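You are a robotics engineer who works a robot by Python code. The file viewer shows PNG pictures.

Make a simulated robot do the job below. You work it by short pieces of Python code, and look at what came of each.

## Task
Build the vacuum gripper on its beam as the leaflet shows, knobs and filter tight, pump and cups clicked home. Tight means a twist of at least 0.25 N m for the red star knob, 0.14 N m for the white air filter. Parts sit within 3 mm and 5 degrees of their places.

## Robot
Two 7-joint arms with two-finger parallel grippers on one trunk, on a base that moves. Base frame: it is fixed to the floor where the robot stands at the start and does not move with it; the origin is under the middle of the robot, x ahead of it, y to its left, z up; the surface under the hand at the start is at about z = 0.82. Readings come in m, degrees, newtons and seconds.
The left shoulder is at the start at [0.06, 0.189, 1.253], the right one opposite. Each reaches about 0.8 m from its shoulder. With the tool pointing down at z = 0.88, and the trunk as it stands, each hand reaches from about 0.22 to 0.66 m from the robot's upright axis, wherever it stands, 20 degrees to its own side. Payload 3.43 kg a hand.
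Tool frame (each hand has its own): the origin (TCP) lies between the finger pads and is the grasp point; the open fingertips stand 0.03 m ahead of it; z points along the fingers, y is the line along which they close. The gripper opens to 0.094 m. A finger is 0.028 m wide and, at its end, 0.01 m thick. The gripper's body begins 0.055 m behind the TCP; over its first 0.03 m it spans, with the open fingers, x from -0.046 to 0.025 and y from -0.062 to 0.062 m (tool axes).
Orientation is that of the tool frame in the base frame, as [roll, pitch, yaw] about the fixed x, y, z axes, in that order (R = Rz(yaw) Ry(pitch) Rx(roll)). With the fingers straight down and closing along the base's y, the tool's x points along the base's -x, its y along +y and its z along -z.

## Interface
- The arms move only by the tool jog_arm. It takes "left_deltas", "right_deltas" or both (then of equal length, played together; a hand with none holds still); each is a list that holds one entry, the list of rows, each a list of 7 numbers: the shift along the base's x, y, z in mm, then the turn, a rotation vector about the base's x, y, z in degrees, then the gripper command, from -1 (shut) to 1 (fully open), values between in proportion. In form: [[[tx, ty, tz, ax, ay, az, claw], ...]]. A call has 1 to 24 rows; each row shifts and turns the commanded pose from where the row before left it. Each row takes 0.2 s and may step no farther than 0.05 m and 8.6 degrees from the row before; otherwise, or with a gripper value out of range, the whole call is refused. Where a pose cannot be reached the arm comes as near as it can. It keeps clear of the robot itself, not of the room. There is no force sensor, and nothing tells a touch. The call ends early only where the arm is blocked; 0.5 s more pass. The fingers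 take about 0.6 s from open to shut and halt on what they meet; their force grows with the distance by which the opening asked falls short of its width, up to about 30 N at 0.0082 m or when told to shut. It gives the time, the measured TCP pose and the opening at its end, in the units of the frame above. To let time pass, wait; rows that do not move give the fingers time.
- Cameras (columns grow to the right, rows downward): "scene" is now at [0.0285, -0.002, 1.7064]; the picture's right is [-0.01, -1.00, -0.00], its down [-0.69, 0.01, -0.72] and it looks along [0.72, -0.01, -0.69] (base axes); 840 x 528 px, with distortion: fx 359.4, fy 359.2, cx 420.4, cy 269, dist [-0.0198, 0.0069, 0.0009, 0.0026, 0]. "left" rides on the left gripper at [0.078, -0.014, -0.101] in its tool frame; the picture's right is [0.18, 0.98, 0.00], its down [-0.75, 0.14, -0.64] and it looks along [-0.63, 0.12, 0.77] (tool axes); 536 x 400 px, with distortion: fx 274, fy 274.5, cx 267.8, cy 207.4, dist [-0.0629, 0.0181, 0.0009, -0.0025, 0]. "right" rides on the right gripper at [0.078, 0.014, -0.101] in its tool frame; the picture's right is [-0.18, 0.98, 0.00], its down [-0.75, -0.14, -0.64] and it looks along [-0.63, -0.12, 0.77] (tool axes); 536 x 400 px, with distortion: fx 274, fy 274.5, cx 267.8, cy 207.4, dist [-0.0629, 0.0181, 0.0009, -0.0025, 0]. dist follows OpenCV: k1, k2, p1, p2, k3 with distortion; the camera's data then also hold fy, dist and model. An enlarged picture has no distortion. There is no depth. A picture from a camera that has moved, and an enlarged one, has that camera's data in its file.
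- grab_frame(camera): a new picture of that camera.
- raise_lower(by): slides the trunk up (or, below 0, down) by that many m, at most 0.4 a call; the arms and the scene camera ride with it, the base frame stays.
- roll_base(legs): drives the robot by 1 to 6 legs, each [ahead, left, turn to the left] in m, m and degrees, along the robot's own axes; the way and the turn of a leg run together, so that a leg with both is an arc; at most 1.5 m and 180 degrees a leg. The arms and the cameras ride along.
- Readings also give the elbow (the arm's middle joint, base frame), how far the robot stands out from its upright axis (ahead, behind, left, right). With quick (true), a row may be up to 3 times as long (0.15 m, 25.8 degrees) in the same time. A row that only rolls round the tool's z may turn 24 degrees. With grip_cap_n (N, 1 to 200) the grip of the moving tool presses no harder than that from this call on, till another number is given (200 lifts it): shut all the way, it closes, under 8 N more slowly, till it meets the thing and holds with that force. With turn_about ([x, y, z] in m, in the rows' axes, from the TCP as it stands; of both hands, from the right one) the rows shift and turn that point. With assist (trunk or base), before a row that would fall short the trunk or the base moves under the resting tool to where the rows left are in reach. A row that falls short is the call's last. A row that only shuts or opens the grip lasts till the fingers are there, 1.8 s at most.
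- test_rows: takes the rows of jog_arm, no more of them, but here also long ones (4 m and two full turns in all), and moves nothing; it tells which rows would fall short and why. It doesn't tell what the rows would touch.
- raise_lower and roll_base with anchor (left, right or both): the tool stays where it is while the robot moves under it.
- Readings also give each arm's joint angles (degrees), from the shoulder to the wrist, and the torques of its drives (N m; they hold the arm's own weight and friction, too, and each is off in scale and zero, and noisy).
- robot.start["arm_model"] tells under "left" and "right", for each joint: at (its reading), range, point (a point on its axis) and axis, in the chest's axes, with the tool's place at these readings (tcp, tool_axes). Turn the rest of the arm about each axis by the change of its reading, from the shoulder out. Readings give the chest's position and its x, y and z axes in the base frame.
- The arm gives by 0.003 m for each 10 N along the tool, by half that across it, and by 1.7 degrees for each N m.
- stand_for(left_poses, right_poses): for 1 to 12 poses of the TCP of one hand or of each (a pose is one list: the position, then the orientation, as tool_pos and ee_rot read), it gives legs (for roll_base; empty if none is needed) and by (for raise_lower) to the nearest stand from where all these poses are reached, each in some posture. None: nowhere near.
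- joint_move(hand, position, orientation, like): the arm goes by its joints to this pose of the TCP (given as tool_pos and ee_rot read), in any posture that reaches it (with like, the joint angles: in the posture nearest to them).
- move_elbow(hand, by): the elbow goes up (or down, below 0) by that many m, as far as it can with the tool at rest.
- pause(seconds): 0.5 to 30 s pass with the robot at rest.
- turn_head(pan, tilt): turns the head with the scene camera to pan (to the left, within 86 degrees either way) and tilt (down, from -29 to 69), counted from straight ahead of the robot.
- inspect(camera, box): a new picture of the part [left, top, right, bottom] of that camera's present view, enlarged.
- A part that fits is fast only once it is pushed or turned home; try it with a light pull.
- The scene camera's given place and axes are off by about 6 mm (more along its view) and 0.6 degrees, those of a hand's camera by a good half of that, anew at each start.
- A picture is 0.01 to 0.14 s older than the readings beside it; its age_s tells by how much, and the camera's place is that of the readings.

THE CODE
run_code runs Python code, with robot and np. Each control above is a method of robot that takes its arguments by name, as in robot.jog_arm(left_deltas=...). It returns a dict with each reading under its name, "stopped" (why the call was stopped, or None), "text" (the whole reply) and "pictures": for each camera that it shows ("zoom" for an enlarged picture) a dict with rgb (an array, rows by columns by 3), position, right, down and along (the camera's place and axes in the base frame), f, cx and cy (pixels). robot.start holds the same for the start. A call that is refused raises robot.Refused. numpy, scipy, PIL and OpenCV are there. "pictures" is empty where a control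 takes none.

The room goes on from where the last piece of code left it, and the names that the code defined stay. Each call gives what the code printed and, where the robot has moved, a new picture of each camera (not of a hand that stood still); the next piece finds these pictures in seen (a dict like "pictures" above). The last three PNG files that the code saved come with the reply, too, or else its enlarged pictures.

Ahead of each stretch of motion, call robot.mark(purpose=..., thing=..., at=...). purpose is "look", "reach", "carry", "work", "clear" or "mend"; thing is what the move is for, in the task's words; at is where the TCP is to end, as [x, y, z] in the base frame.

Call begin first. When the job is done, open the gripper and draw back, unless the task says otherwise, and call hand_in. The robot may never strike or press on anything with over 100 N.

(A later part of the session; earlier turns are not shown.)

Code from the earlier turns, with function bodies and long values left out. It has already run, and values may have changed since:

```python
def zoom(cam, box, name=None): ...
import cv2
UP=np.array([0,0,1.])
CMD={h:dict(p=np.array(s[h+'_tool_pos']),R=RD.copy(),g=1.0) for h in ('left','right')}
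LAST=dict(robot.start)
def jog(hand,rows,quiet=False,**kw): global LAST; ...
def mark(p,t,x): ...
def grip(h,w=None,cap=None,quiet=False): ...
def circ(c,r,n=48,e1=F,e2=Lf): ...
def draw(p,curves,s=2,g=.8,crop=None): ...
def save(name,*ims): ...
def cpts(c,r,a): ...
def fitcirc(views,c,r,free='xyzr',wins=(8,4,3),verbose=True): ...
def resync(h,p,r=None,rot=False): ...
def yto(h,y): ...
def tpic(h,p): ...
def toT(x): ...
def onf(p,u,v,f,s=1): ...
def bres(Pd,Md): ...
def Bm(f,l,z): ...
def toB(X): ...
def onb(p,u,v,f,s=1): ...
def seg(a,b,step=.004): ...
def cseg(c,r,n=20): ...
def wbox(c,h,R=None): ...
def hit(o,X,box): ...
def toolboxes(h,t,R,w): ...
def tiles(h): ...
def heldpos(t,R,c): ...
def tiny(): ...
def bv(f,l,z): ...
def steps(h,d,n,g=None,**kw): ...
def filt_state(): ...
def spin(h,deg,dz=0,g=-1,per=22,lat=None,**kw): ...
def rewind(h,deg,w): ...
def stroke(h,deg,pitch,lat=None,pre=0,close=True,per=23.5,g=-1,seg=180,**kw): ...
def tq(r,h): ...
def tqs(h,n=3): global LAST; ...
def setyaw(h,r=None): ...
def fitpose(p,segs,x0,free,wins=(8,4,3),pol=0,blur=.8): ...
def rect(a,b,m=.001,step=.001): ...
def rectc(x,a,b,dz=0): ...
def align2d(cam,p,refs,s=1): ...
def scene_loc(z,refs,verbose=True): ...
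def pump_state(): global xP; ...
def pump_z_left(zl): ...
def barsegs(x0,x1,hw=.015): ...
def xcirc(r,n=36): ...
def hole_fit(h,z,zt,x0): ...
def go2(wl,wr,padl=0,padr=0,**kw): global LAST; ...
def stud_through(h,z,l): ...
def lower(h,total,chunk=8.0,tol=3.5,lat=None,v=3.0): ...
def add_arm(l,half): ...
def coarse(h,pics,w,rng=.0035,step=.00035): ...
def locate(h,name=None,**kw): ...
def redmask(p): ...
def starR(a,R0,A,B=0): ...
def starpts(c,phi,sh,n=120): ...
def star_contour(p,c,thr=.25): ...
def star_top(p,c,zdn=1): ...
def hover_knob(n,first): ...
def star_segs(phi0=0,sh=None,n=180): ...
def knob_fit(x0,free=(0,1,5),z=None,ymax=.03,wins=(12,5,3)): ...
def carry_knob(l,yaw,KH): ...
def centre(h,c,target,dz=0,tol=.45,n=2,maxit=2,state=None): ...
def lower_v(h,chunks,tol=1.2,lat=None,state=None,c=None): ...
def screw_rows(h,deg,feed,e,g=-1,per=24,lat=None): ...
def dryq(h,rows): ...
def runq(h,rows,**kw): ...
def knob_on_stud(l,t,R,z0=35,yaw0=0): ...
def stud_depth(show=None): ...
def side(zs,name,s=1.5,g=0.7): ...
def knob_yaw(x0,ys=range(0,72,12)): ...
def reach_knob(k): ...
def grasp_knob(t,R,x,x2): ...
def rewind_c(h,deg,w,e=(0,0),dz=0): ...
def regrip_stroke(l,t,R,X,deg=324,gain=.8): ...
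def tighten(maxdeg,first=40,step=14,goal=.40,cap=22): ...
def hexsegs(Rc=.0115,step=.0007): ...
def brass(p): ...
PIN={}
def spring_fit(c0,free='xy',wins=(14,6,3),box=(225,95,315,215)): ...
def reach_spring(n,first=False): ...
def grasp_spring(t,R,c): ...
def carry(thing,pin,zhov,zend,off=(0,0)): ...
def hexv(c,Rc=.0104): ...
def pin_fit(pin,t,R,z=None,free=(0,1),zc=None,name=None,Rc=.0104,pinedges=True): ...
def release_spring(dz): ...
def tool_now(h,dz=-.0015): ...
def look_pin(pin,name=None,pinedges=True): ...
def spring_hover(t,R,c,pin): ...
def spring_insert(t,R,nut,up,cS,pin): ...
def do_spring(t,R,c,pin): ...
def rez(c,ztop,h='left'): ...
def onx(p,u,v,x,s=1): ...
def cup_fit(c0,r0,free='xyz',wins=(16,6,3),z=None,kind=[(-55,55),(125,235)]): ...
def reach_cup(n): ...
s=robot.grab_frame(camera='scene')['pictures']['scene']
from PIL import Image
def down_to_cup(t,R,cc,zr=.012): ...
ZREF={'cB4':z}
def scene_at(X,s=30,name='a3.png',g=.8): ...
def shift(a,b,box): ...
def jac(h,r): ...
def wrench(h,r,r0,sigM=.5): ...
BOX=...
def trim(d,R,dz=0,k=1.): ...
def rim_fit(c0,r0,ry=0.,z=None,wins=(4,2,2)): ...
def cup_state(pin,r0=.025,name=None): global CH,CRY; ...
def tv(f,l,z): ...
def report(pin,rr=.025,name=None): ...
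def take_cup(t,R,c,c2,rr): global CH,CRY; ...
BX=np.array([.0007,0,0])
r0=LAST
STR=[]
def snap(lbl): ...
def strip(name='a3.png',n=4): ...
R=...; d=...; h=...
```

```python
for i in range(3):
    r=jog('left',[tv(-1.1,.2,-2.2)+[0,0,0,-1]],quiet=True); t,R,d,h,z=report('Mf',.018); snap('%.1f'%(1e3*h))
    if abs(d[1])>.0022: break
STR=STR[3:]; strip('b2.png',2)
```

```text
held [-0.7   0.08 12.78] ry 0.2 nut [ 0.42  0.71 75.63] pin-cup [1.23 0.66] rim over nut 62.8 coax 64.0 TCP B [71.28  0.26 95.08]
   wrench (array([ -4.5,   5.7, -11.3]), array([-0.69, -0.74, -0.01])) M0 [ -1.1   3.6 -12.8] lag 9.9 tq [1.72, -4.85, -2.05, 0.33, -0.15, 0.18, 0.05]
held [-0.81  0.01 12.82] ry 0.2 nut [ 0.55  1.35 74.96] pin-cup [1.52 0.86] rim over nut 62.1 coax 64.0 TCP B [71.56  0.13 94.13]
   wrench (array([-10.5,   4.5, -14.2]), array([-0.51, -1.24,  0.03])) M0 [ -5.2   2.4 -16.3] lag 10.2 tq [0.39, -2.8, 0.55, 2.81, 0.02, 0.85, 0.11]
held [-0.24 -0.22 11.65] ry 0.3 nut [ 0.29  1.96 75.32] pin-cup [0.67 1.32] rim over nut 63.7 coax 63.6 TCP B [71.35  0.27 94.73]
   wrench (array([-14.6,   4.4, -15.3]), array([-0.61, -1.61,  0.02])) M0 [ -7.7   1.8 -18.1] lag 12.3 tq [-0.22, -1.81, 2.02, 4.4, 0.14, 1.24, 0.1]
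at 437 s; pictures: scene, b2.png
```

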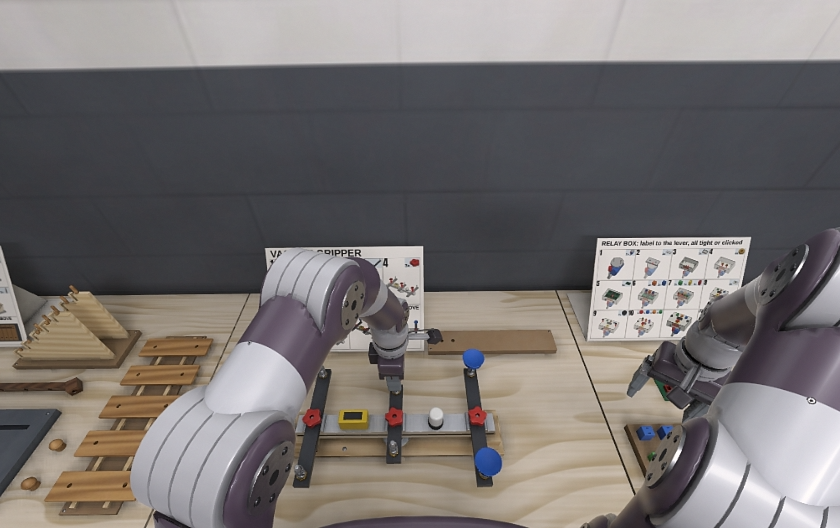

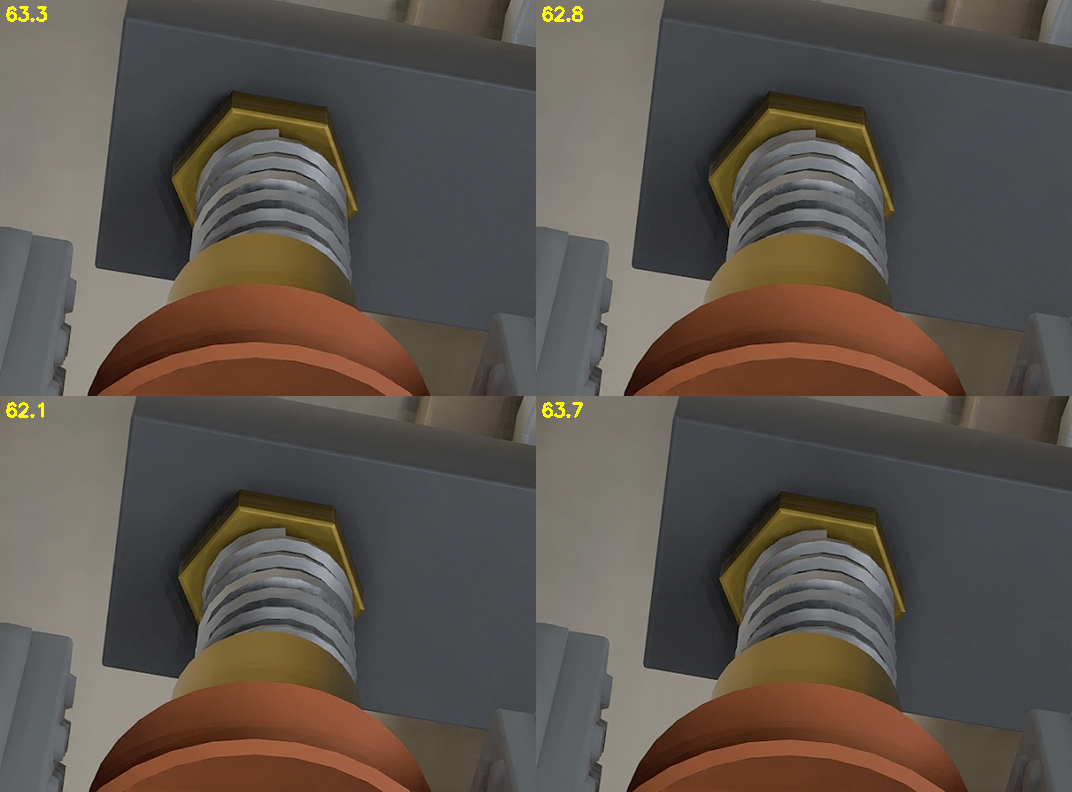

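```python
r=jog('left',[tv(1.3,-.25,4.)+[0,0,0,-1]]*3,quiet=True)
CH=np.array([-.0006,0.0001,.0127]); CRY=0.3
t,R,d,h,z=report('Mf',.018); snap('%.1f'%(1e3*h))
r=jog('left',[[0,0,0,0,0,0,-1]]+[[0,0,2.4,0,0,0,-1]]*3,quiet=True,grip_cap_n=3)
CH=CH+np.array([0,0,.003]); t,R,d,h,z=report('Mf',.018,name='b1.png'); snap('%.1f'%(1e3*h)); print(r['left_width'])
STR=STR[2:]; strip('b2.png',2)
```

```text
held [-0.94  0.05 12.94] ry 0.0 nut [ 0.47  1.47 75.27] pin-cup [1.36 0.68] rim over nut 62.3 coax 63.8 TCP B [70.36 -0.23 94.77]
   wrench (array([2.9, 2.1, 1.2]), array([0.21, 0.84, 0.06])) M0 [-0.6  3.   2.6] lag 0.5 tq [1.29, -9.63, -7.99, -3.9, -0.16, 0.39, 0.14]
held [ 0.8   0.37 18.79] ry 3.0 nut [ 1.78 -0.39 81.48] pin-cup [ 0.79 -0.23] rim over nut 62.7 coax 62.9 TCP B [ 70.17   2.06 101.57]
   wrench (array([ 8. , -0.6,  2.6]), array([ 0.08,  1.05, -0.  ])) M0 [3.7 0.3 4.2] lag 0.6 tq [0.94, -11.61, -10.1, -6.57, -0.03, -0.59, 0.07]
0.0357
at 439 s; pictures: scene, left, a2.png, b1.png, b2.png
```

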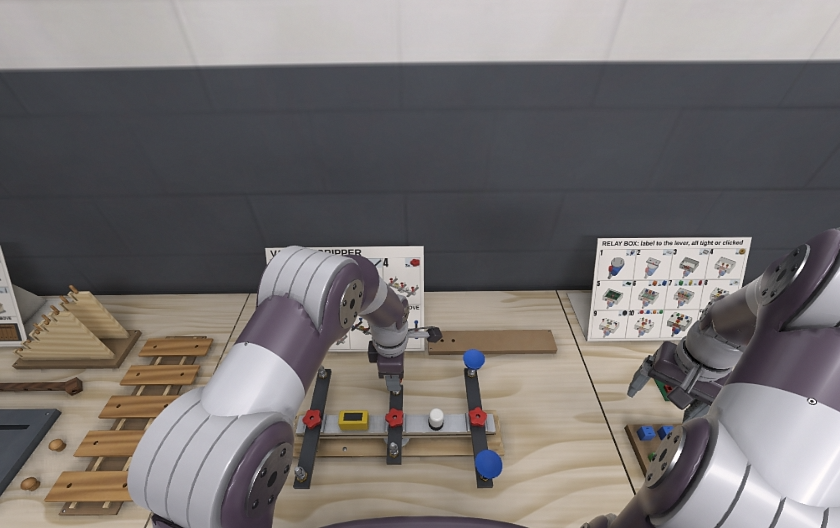

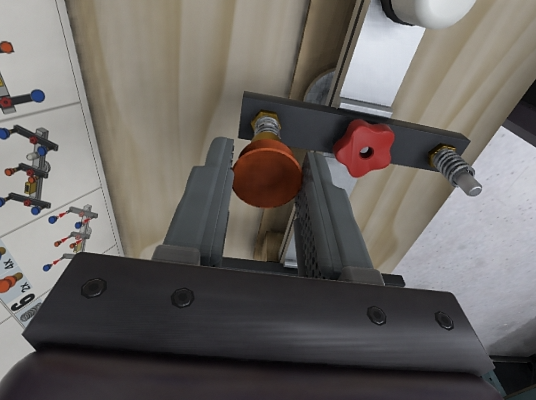

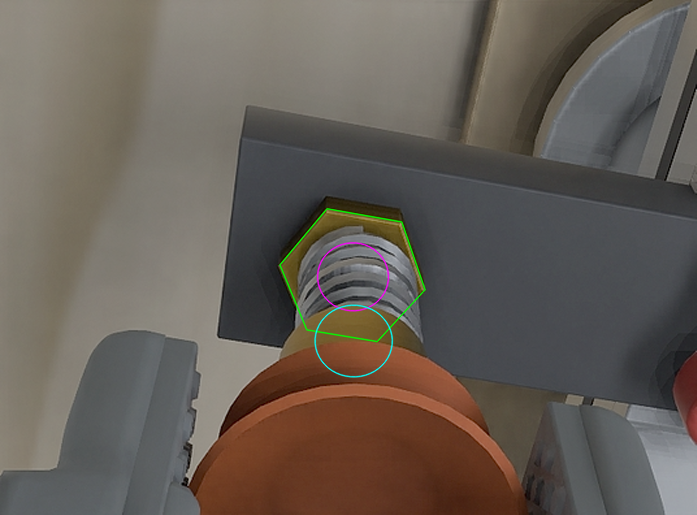

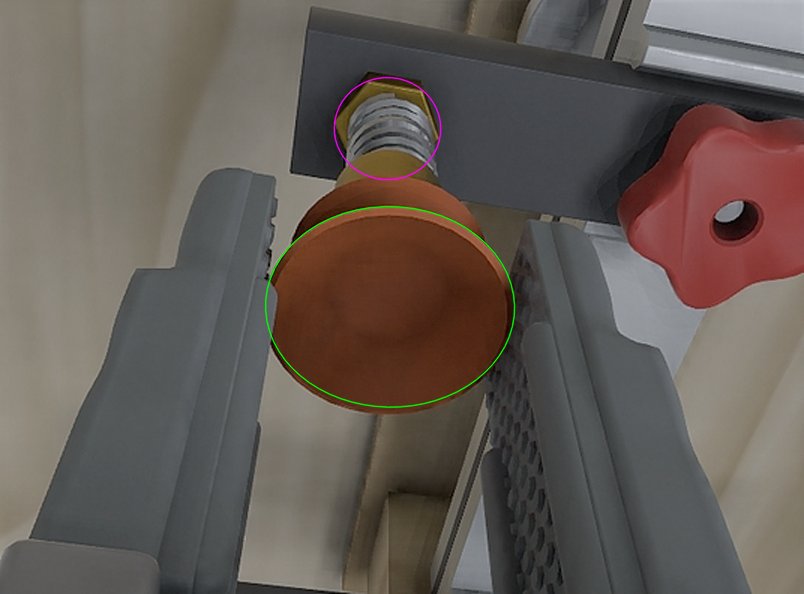

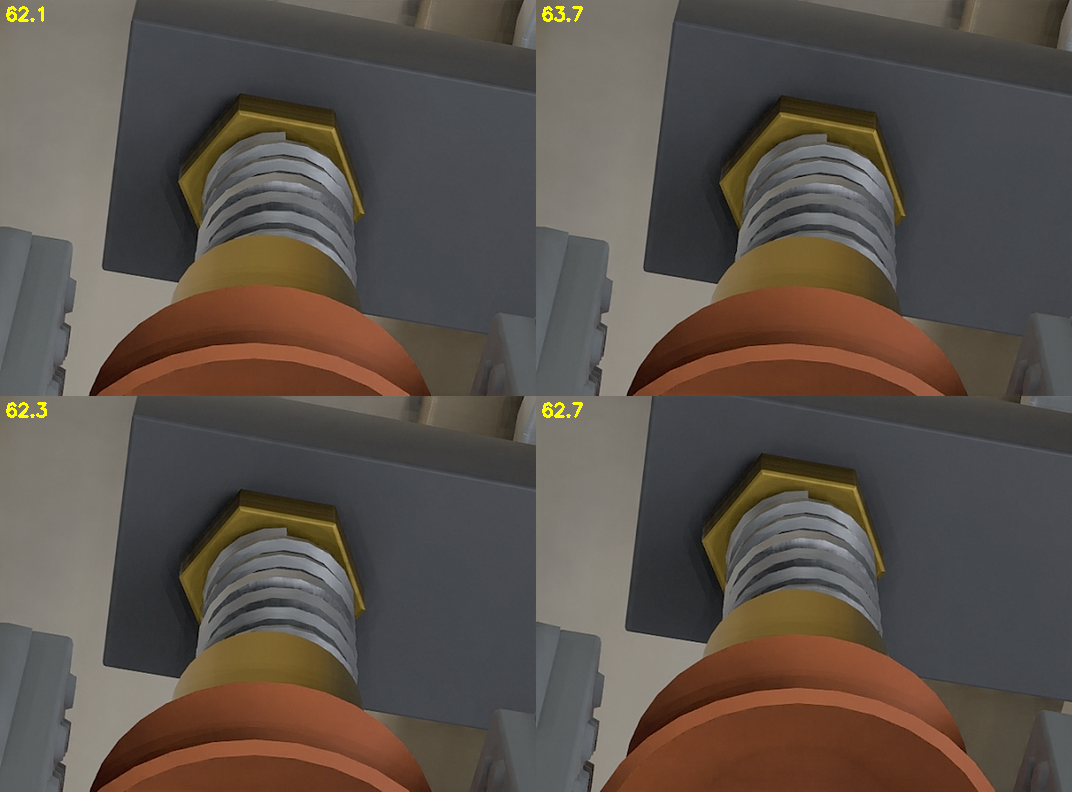

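```python
STR=STR[-1:]
r=jog('left',[tv(-.9,0,1.)+[0,0,0,-1]],quiet=True,grip_cap_n=6)
CRY=0.; CH=np.array([-.0003,0,.0195]); t,R,d,h,z=report('Mf',.018); snap('%.1f'%(1e3*h))
strip('b2.png',2)
```

```text
held [ 1.05  0.13 18.72] ry 0.5 nut [ 2.11 -0.06 82.08] pin-cup [ 0.83 -0.07] rim over nut 63.4 coax 63.6 TCP B [ 69.83   1.48 101.74]
   wrench (array([ 6.4, -0.1,  2.1]), array([ 0.01,  0.81, -0.04])) M0 [3.1 0.4 3.3] lag 0.8 tq [0.84, -11.35, -9.43, -6.0, -0.06, -0.52, 0.03]
at 440 s; pictures: scene, b2.png
```

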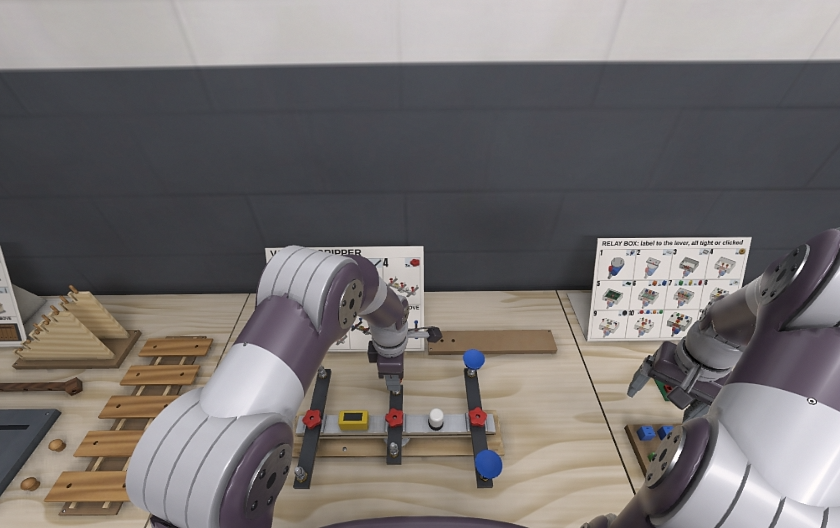

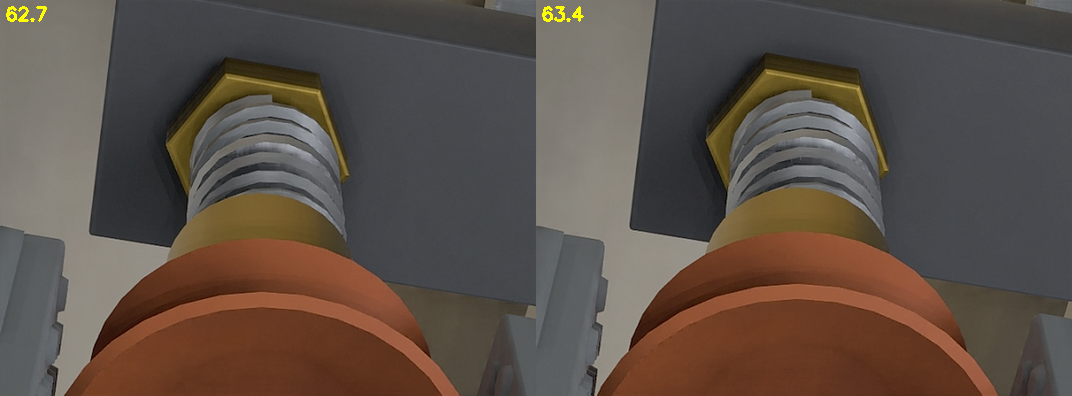

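```python
r=jog('left',[tv(-1.6,0,1.5)+[0,0,0,-1]],quiet=True)
t,R,d,h,z=report('Mf',.018); snap('%.1f'%(1e3*h)); print(r0['left_joint torques'],r['left_width'])
strip('b2.png',3)
```

```text
held [ 1.13  0.03 19.52] ry 0.5 nut [ 1.28 -0.26 85.37] pin-cup [ 0.02 -0.3 ] rim over nut 65.8 coax 64.3 TCP B [ 68.28   2.57 104.37]
   wrench (array([ 3.8, -0. ,  3.8]), array([-0.01,  0.73, -0.01])) M0 [0.8 0.4 4.8] lag 0.5 tq [0.58, -11.34, -9.38, -5.15, 0.04, -0.1, 0.06]
[0.01, -9.82, -7.42, -3.47, 0.03, -0.1, 0.08] 0.035
at 440 s; pictures: scene, b2.png
```

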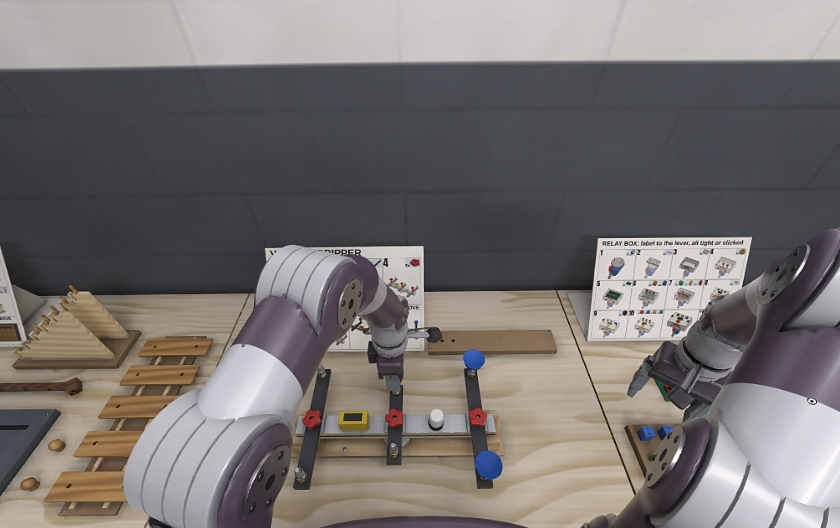

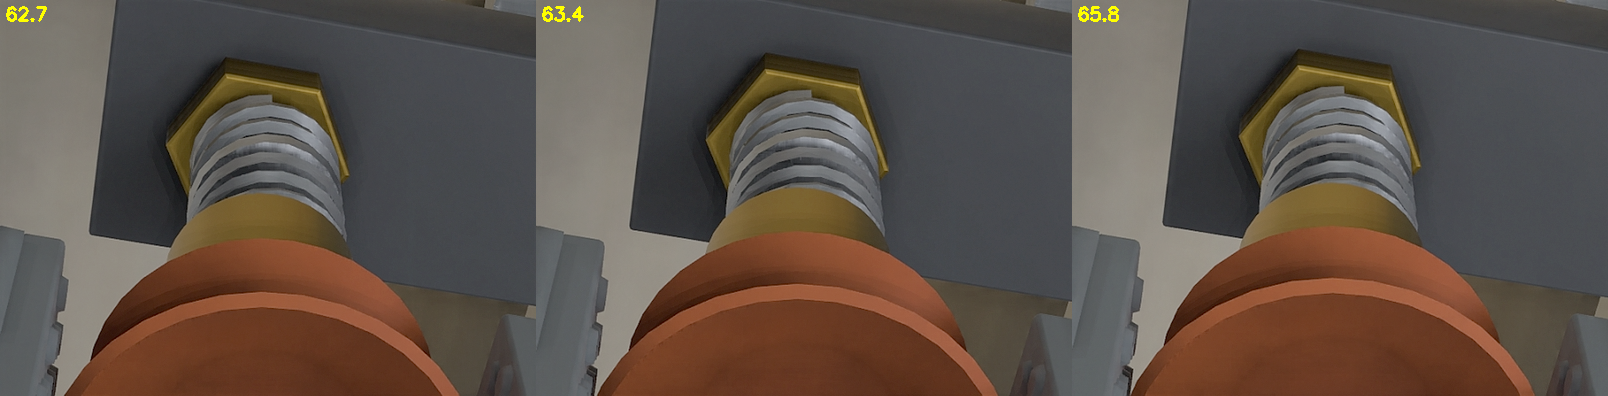

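```python
mark('clear','orange cup',CMD['left']['p']+UP*.04); r=grip('left',.047,cap=25,quiet=True)
t,R,c,c2,z,r0c=reach_cup('cO1')
save('b1.png',draw(tpic('left',z),[circ(c2,r0c),circ(c,r0c)],1.3,.7))
s3=robot.grab_frame(camera='scene')['pictures']['scene']
for n,b in BOX.items(): print(n,shift(s,s3,b))
```

```text
t 445.4 stopped None
left pos [0.6755 0.0994 0.9095] T [0.6345 0.2521 0.9095] err mm [-1.2 -0.1  3.5] rot err [ 0.22  0.05 -0.36] w 0.047
   q [42.4, 55.9, 28.9, 61.4, -0.1, 33.7, 47.6] tq [0.25, -11.16, -7.7, -4.08, 0.06, -0.02, 0.07]
expected [-0.27 -0.6  40.93] found [ 0.18 -1.36 40.93] by size [-0.13 -1.29 41.27]
Rn [0.49 0.14]
Mn [0.35 0.18]
filt [0.2  0.16]
knobR [0.21 0.16]
leaf [-0.1   0.51]
block [0.02 0.34]
at 445 s; pictures: scene, left, b1.png
```

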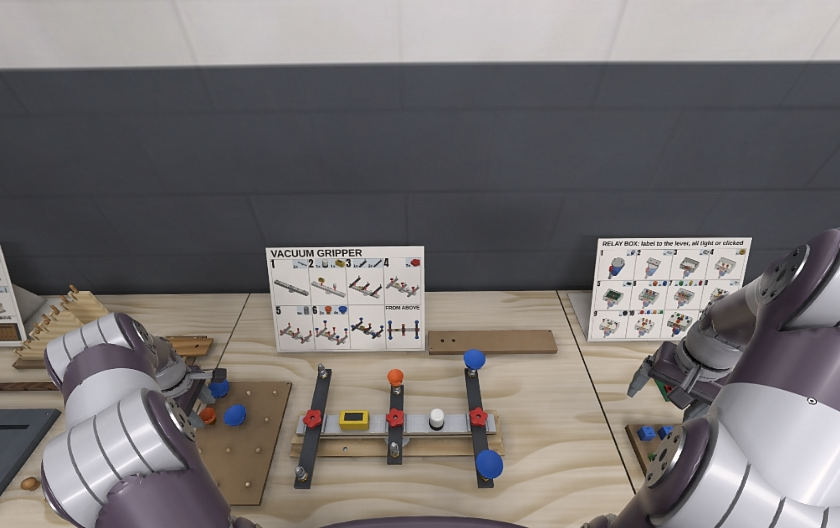

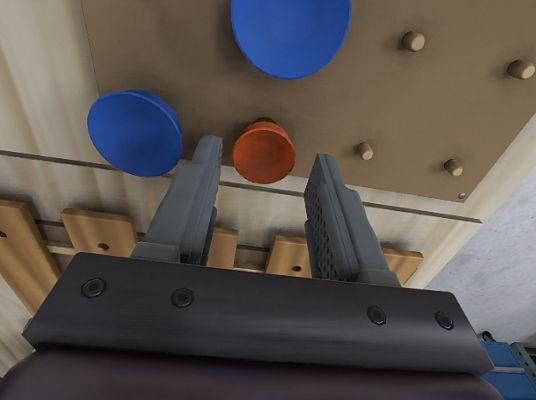

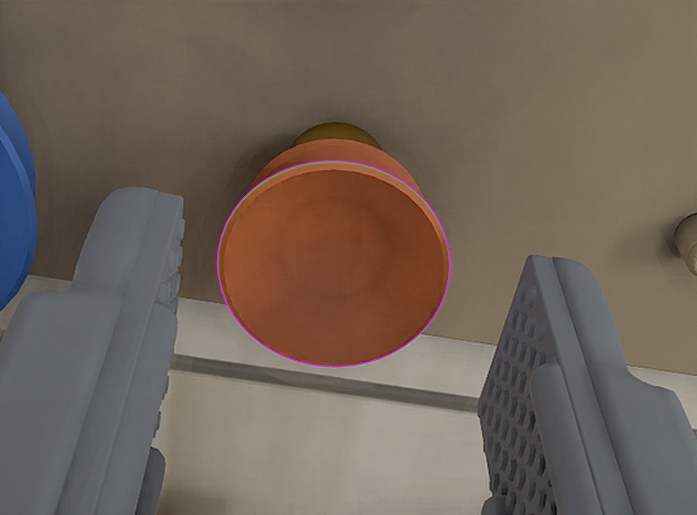

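```python
ZREF['cO1']=take_cup(t,R,c,c2,.018)
if LAST['left_width']<.037 and LAST['left_width']>.033:
    r=carry('orange cup','Mn',114.5,96,off=CH[:2]+[.0007,0])
    t,R,d,h,z=cup_state('Mn',.018,name='b1.png'); r0=LAST
```

```text
t 446.5 stopped None
left pos [0.6759 0.0988 0.8792] T [0.635  0.2516 0.8792] err mm [-1.4 -0.2  0.8] rot err [ 0.14  0.17 -0.29] w 0.047
   q [42.4, 61.0, 28.5, 58.1, 0.0, 32.4, 47.6] tq [0.32, -11.96, -7.12, -3.7, 0.07, -0.1, 0.07]
[0.6354 0.2523 0.8771] [-1.39 -0.85 13.5 ] [-0.53 -0.96 12.5 ]
t 447.4 stopped None
left pos [0.6757 0.0986 0.8796] T [0.6349 0.2514 0.8796] err mm [-1.6 -0.4  1.2] rot err [0.05 0.19 0.21] w 0.0341
   q [42.4, 61.0, 28.4, 58.0, -0.1, 32.6, 48.1] tq [0.95, -11.17, -7.54, -4.41, 0.03, 0.02, -0.02]
held [-1.34  0.09 11.97] 0.27819052483537954
t 451.7 stopped None
left pos [ 0.4704 -0.3192  1.0071] T [ 0.5312 -0.2024  1.0071] err mm [-1.6 -1.8 -0.2] rot err [0.14 0.17 0.21] w 0.0341
   q [-28.5, 9.3, 46.5, 108.9, 0.3, 15.4, 118.5] tq [0.43, -6.54, -5.94, -2.32, 0.04, -0.09, 0.08]
held [-1.27  0.07 11.87] ry 0.4 nut [-0.73 -2.99 93.89] pin-cup [ 0.2  -2.74] rim over nut 82.0 coax 80.9 TCP B [-68.97  -0.53 114.  ]
at 452 s; pictures: scene, left, a1.png, a2.png, b1.png
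```

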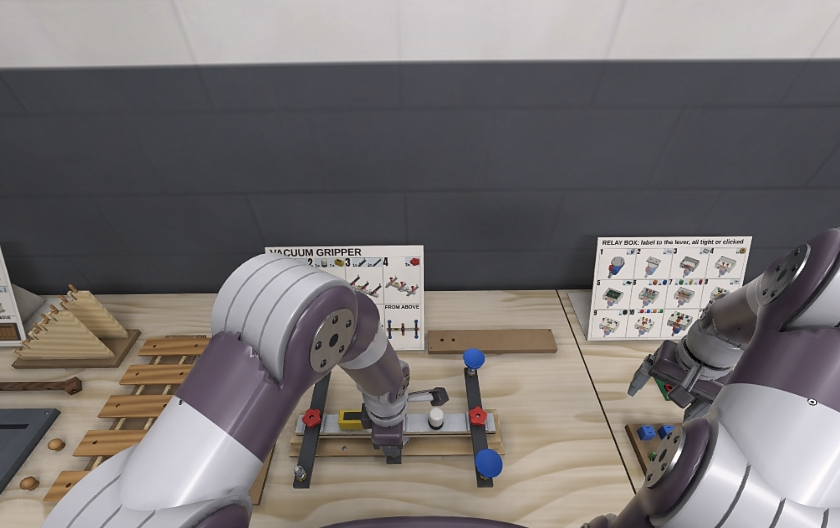

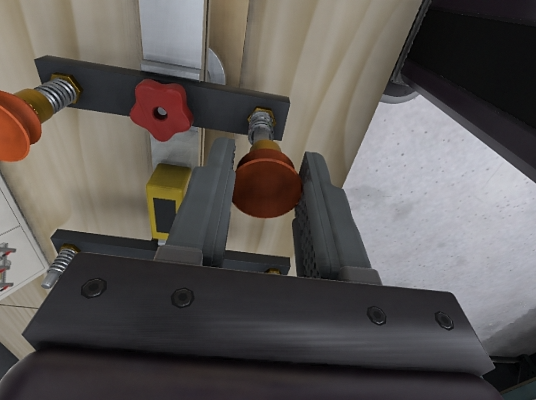

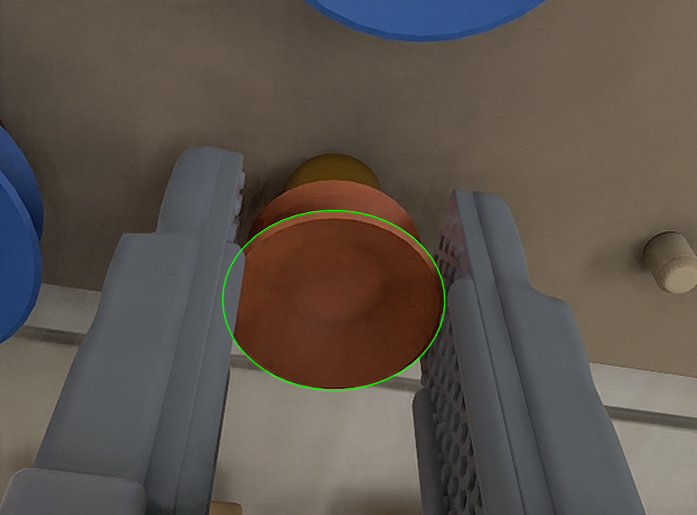

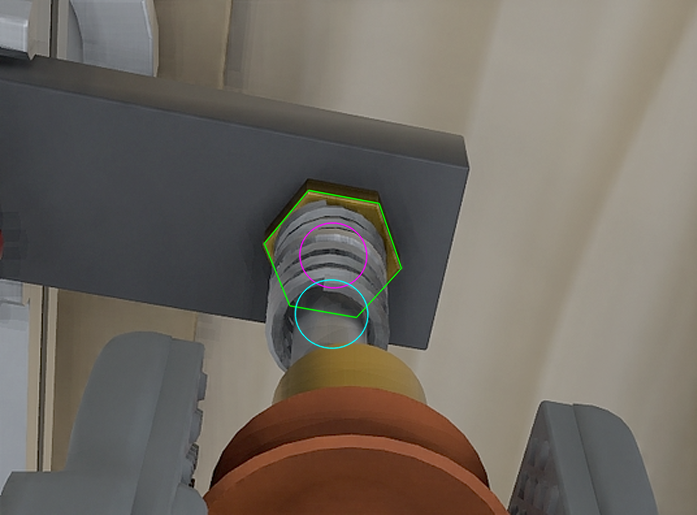

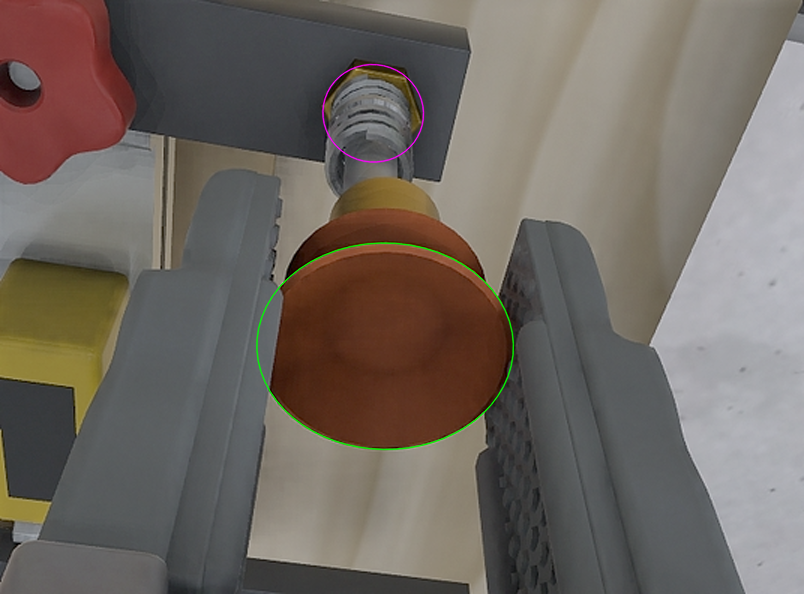

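```python
zz=zoom('left',[5,62,95,130]); Image.fromarray((255*(zz['rgb']/255.)**.7).astype('uint8')).resize((zz['rgb'].shape[1]*2,zz['rgb'].shape[0]*2),Image.BICUBIC).save('b3.png'); ZMF=zz
BX=np.array([.0009,0,0])
r=jog('left',[trim(d,R,-1.2,1.05)],quiet=True)
t,R,d,h,z=cup_state('Mn',.018); r0=LAST; print(r0['left_joint torques'])
if np.linalg.norm(d[:2]-BX[:2])<.0013:
    mark('work','orange cup',PIN['Mn']+UP*.075)
    r=jog('left',[trim(d,R,-2.,.7)]+[[0,0,-3.7,0,0,0,-1]]*3,quiet=True)
    t,R,d,h,z=report('Mn',.018); STR=[]; snap('%.1f'%(1e3*h)); strip('b2.png')
```

```text
held [-1.28  0.07 11.86] ry 0.4 nut [ 1.14 -0.23 92.18] pin-cup [ 2.11 -0.05] rim over nut 80.3 coax 83.0 TCP B [-66.34   1.22 112.1 ]
[0.27, -6.6, -6.19, -2.46, 0.03, -0.11, 0.09]
held [-1.31  0.08 11.94] ry 0.3 nut [ 0.23 -0.2  79.86] pin-cup [ 1.38 -0.02] rim over nut 67.9 coax 69.0 TCP B [-65.62  -0.07  99.56]
   wrench (array([-1.1,  1.3,  1.7]), array([-0.45, -0.09, -0.03])) M0 [-0.3  0.4  1.1] lag 1.5 tq [0.58, -7.18, -6.01, -2.19, 0.11, -0.09, 0.03]
at 453 s; pictures: scene, left, b3.png, b2.png
```

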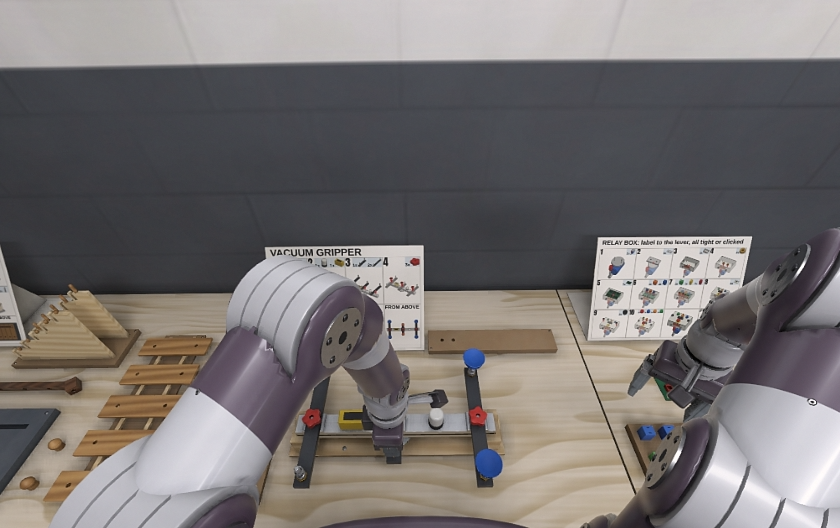

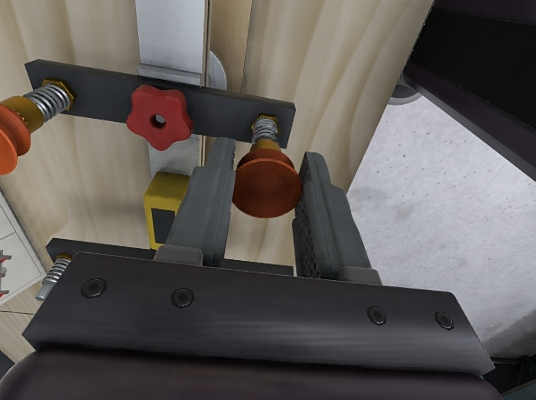

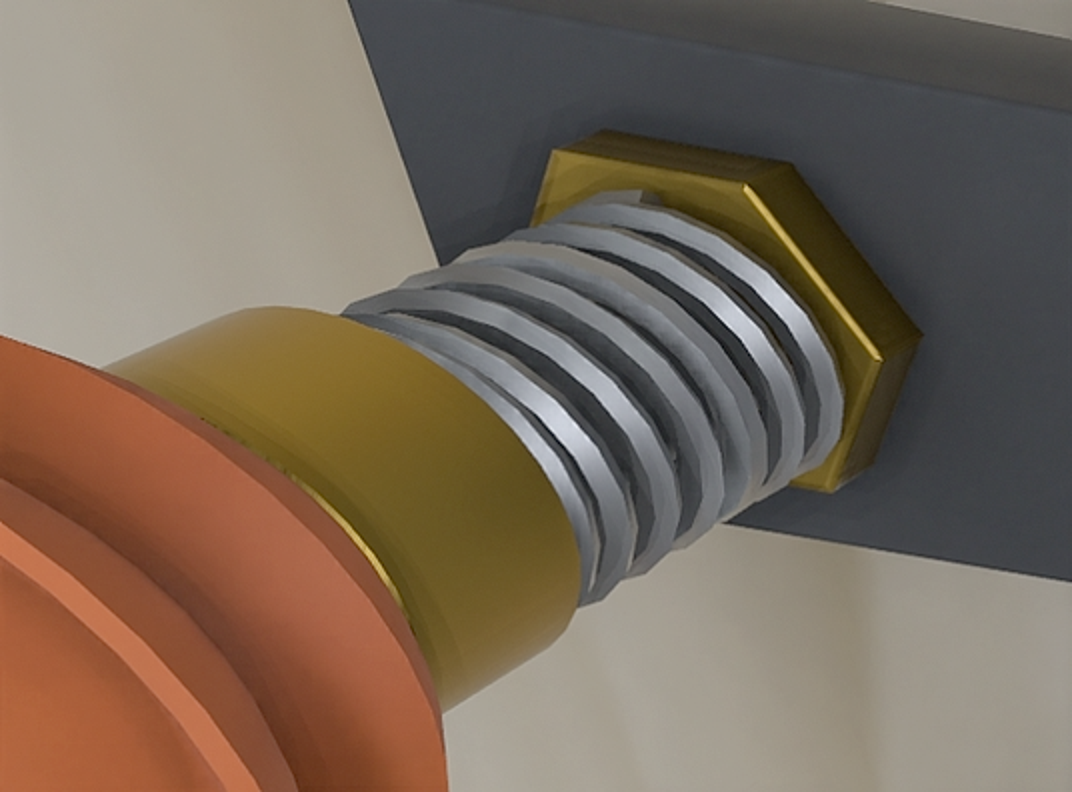

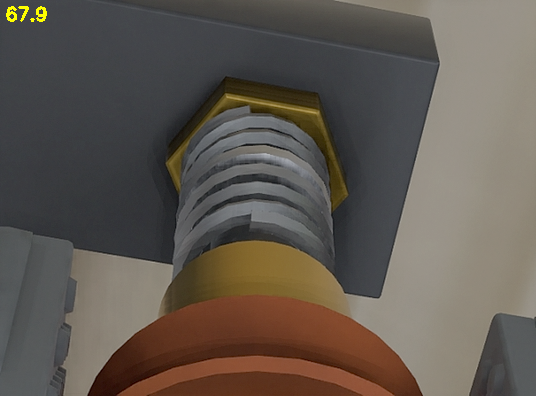

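```python
for i in range(4):
    r=jog('left',[tv(-.1,0,-1.8)+[0,0,0,-1]],quiet=True); t,R,d,h,z=report('Mn',.018); snap('%.1f'%(1e3*h))
strip('b2.png',3)
```

```text
held [-1.33  0.08 11.95] ry 0.3 nut [ 0.1  -0.22 77.52] pin-cup [ 1.37 -0.03] rim over nut 65.6 coax 66.6 TCP B [-66.23  -0.03  97.23]
   wrench (array([-2.6,  1. ,  1.4]), array([-0.33, -0.47, -0.01])) M0 [-0.6 -0.2  0.2] lag 1.1 tq [0.18, -7.1, -5.77, -1.81, 0.06, -0.15, 0.07]
held [-1.34  0.08 11.96] ry 0.3 nut [-0.03 -0.31 75.96] pin-cup [ 1.17 -0.06] rim over nut 64.0 coax 64.6 TCP B [-66.88  -0.87  95.6 ]
   wrench (array([-0.8,  1. ,  1. ]), array([-0.14, -0.08, -0.  ])) M0 [-0.4  0.6  0.7] lag 1.0 tq [0.43, -6.79, -5.99, -2.13, 0.04, -0.01, 0.08]
held [-1.37  0.08 12.02] ry 0.2 nut [-0.14 -0.37 75.33] pin-cup [ 1.03 -0.23] rim over nut 63.3 coax 63.6 TCP B [-66.41  -0.51  95.2 ]
   wrench (array([-0.1, -0.2, -2.5]), array([-0.21, -0.09, -0.03])) M0 [ 0.4 -0.7 -2.9] lag 2.9 tq [0.23, -6.27, -5.45, -2.44, 0.07, -0.29, 0.05]
held [-1.37  0.08 12.02] ry 0.2 nut [-0.14 -0.39 75.22] pin-cup [ 1.03 -0.3 ] rim over nut 63.2 coax 63.5 TCP B [-66.72  -0.87  95.06]
   wrench (array([-2.4, -0.6, -7. ]), array([-0.21, -0.41, -0.01])) M0 [-0.8 -1.4 -8. ] lag 4.5 tq [-0.22, -4.89, -3.87, -1.39, 0.09, -0.22, 0.08]
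at 456 s; pictures: scene, left, b2.png
```

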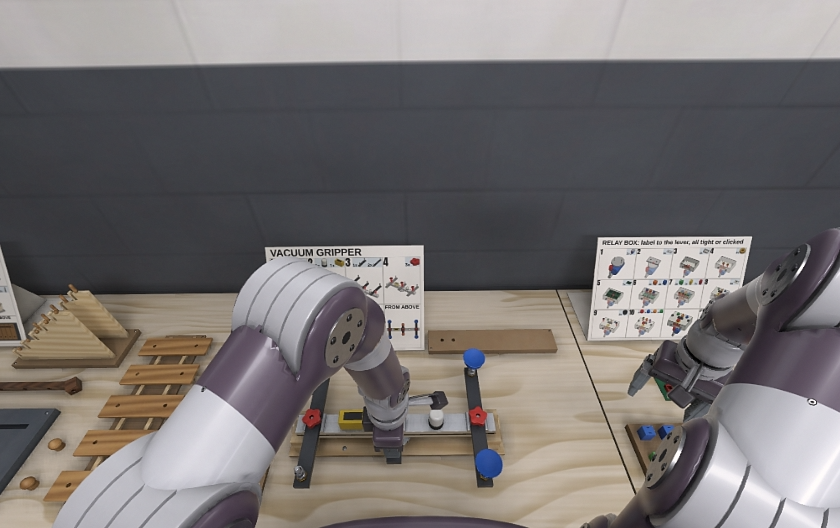

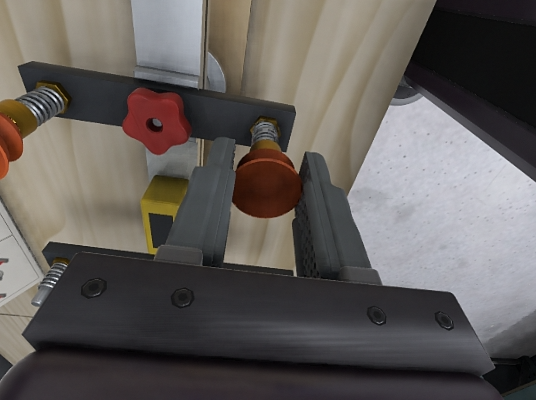

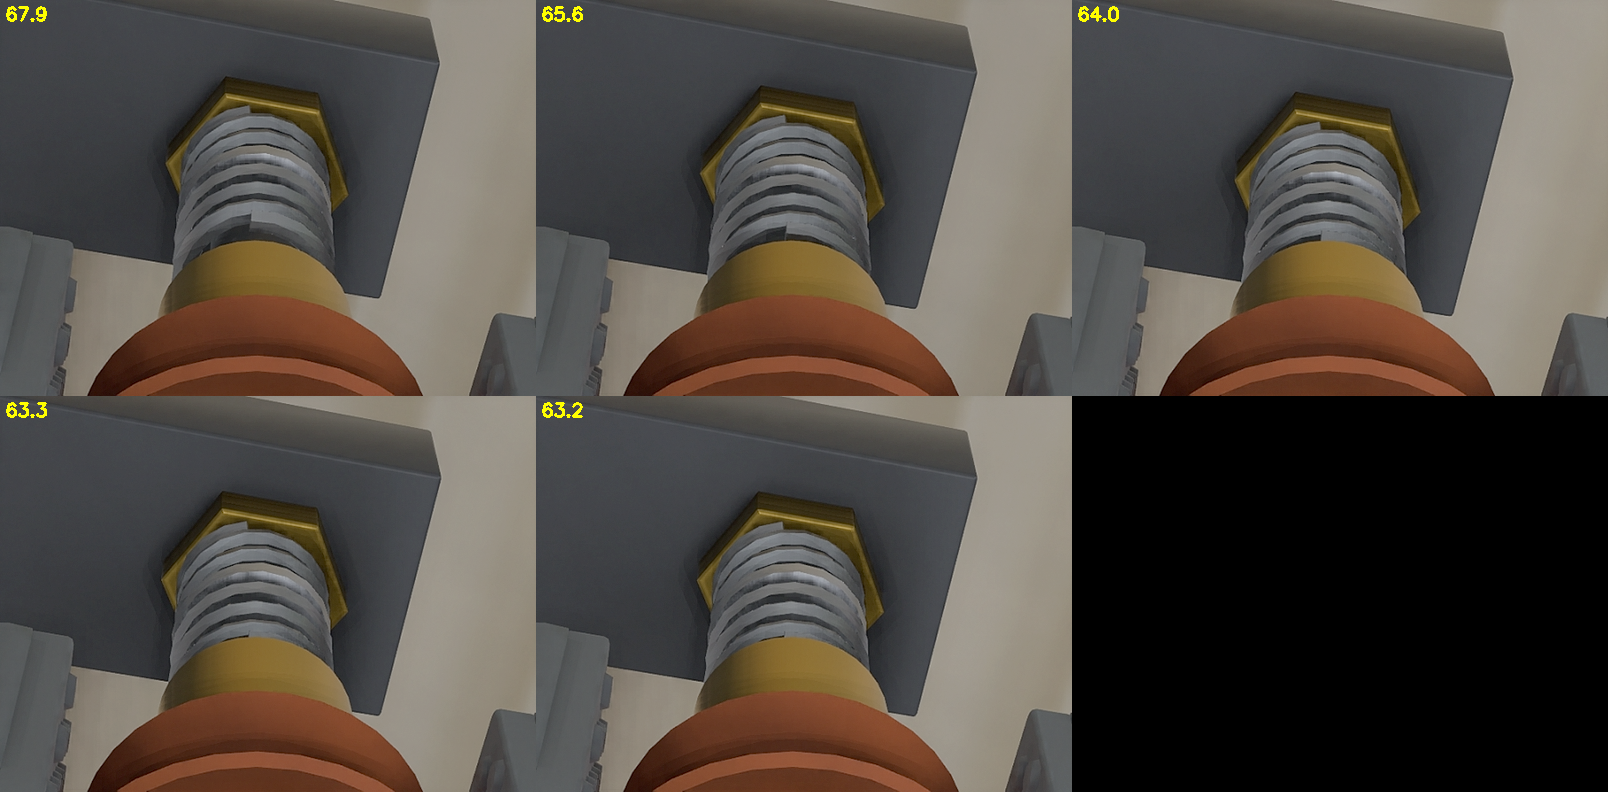

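```python
STR=STR[-2:]
for i in range(3):
    r=jog('left',[tv(.25,.15,-1.7)+[0,0,0,-1]],quiet=True); t,R,d,h,z=report('Mn',.018); snap('%.1f'%(1e3*h))
    if abs(d[1])>.002: break
strip('b2.png',3)
def rels(ims,bn=(165,85,350,125),bs=(175,232,340,275),br=(130,290,390,390)):
    for im in ims[1:]:
        a,b=dict(rgb=ims[0]),dict(rgb=im); n_,s_,r_=shift(a,b,bn),shift(a,b,bs),shift(a,b,br); print('nut',n_,'stem',s_,'rim',r_,'stem-nut',s_-n_)
rels(STR)
```

```text
held [-1.34  0.08 11.96] ry 0.2 nut [-0.12 -0.4  75.12] pin-cup [ 1.01 -0.31] rim over nut 63.2 coax 63.4 TCP B [-66.87  -0.87  94.96]
   wrench (array([ 1. ,  0.3, -9.4]), array([-0.46,  0.14, -0.04])) M0 [ 1.1 -0.3 -9.6] lag 6.1 tq [0.66, -4.4, -3.99, -2.08, 0.14, -0.36, 0.01]
held [-1.29  0.09 11.9 ] ry 0.3 nut [ 0.03 -0.47 74.69] pin-cup [ 1.07 -0.83] rim over nut 62.8 coax 63.2 TCP B [-67.48  -0.21  94.27]
   wrench (array([ -2.2,   0.6, -10.2]), array([-0.55, -0.62,  0.01])) M0 [  0.5  -1.2 -11.9] lag 6.2 tq [0.22, -4.39, -3.05, -1.2, 0.14, -0.49, 0.09]
held [-1.23  0.11 11.68] ry 0.4 nut [ 0.03 -0.86 74.53] pin-cup [ 1.05 -1.14] rim over nut 62.9 coax 63.2 TCP B [-68.57  -0.53  94.12]
   wrench (array([  3.1,  -1. , -16.5]), array([-0.13, -0.12,  0.02])) M0 [  3.6  -1.4 -16.9] lag 6.9 tq [0.49, -3.37, -2.87, -2.75, 0.05, -0.91, 0.11]
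nut [-0.26  0.48] stem [-0.16  0.25] rim [-0.    0.09] stem-nut [ 0.1  -0.23]
nut [-0.37  0.59] stem [-0.17  0.39] rim [-0.03  0.12] stem-nut [ 0.2 -0.2]
nut [-0.66  0.61] stem [-0.14  0.46] rim [-0.    0.12] stem-nut [ 0.52 -0.15]
nut [-4.26  0.58] stem [-2.6  0.7] rim [-1.41  0.85] stem-nut [1.66 0.12]
at 457 s; pictures: scene, b2.png
```

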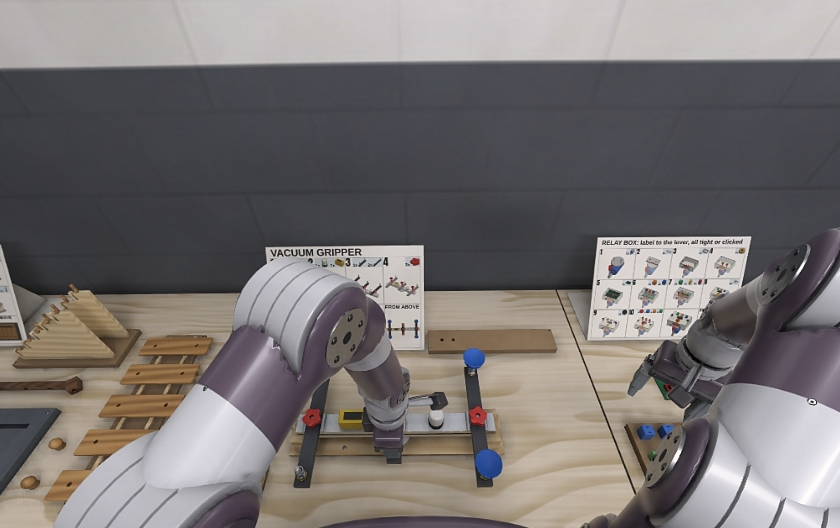

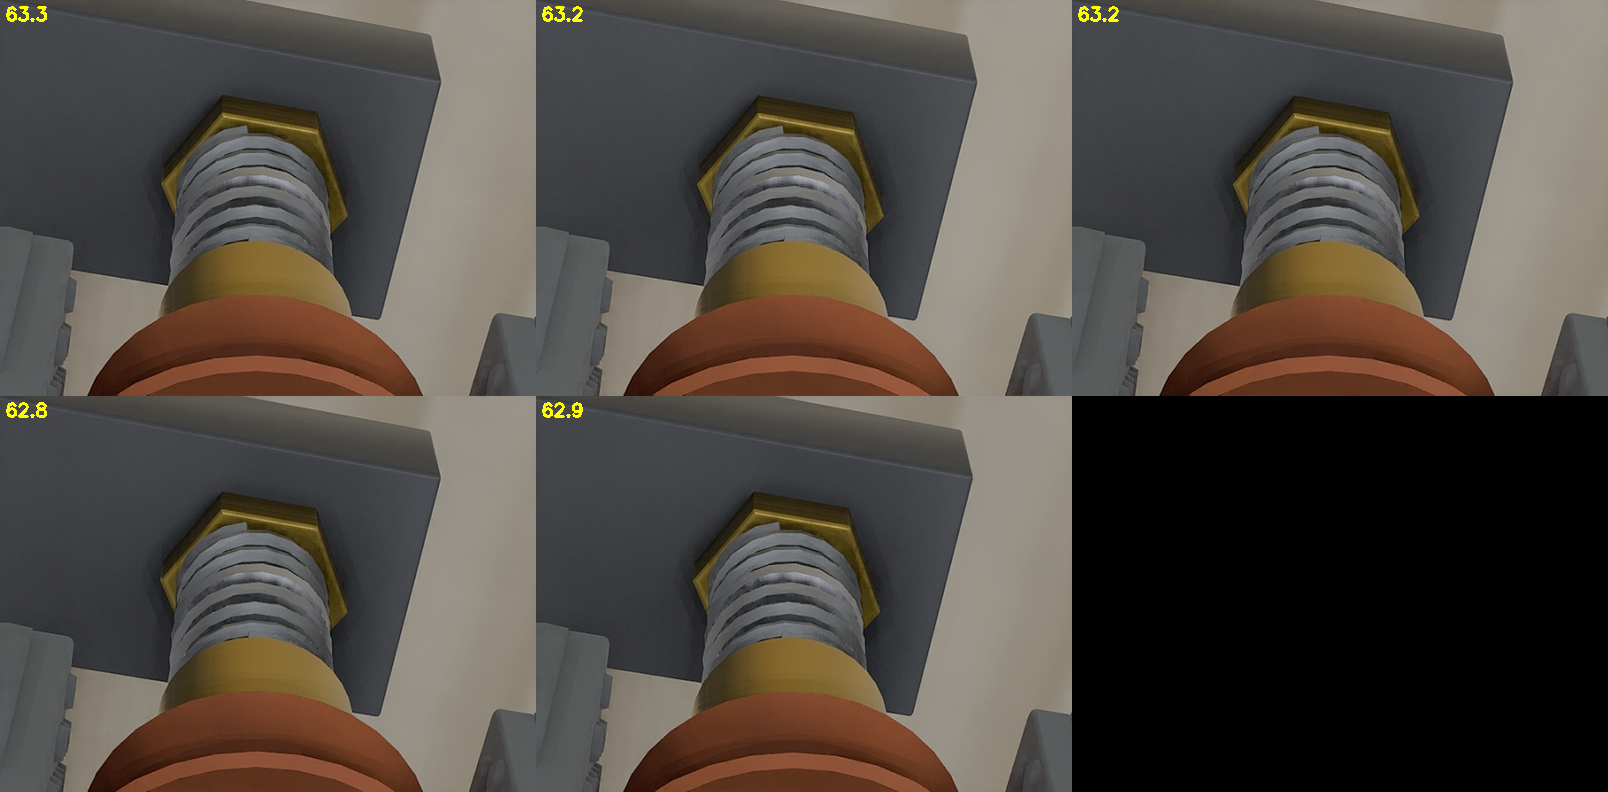

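```python
r=jog('left',[tv(.3,.15,-1.5)+[0,0,0,-1]],quiet=True); t,R,d,h,z=report('Mn',.018)
r=jog('left',[tv(-.3,-.2,3.3)+[0,0,0,-1]]*3,quiet=True); t,R,d,h,z=report('Mn',.018); STR=[]; snap('%.1f'%(1e3*h))
r=jog('left',[[0,0,0,0,0,0,-1]]+[[0,0,2.2,0,0,0,-1]]*3,quiet=True,grip_cap_n=4)
CH=CH+np.array([0,0,.003]); t,R,d,h,z=report('Mn',.018,name='b1.png'); snap('%.1f'%(1e3*h)); print(r['left_width']); strip('b2.png',2)
```

```text
held [-0.91  0.11 10.93] ry 0.8 nut [ 0.1  -1.82 74.12] pin-cup [ 0.87 -1.81] rim over nut 63.2 coax 63.1 TCP B [-68.64  -1.06  93.81]
   wrench (array([  5. ,   1.3, -17.9]), array([-0.25, -0.03, -0.01])) M0 [  5.4   0.9 -18.2] lag 8.3 tq [1.34, -3.01, -2.94, -2.83, -0.06, -1.03, 0.06]
held [-1.57  0.26 11.99] ry 0.2 nut [-0.19 -1.69 74.88] pin-cup [ 1.14 -0.74] rim over nut 62.9 coax 63.4 TCP B [-66.57  -0.57  94.77]
   wrench (array([-1. , -0.6,  0.8]), array([-0.25, -0.3 , -0.04])) M0 [ 0.4 -1.3  0. ] lag 0.1 tq [-0.01, -7.22, -6.4, -2.58, 0.07, -0.38, 0.04]
held [-1.71 -0.02 14.73] ry 0.2 nut [-0.13 -0.62 82.19] pin-cup [ 1.24 -0.42] rim over nut 67.5 coax 68.2 TCP B [-66.85  -0.64 102.36]
   wrench (array([0.2, 0.8, 0. ]), array([-0.38,  0.21, -0.03])) M0 [-0.1  0.3  0. ] lag 1.0 tq [0.66, -6.61, -6.0, -2.4, 0.14, -0.06, 0.03]
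0.035
at 460 s; pictures: scene, left, a2.png, b1.png, b2.png
```

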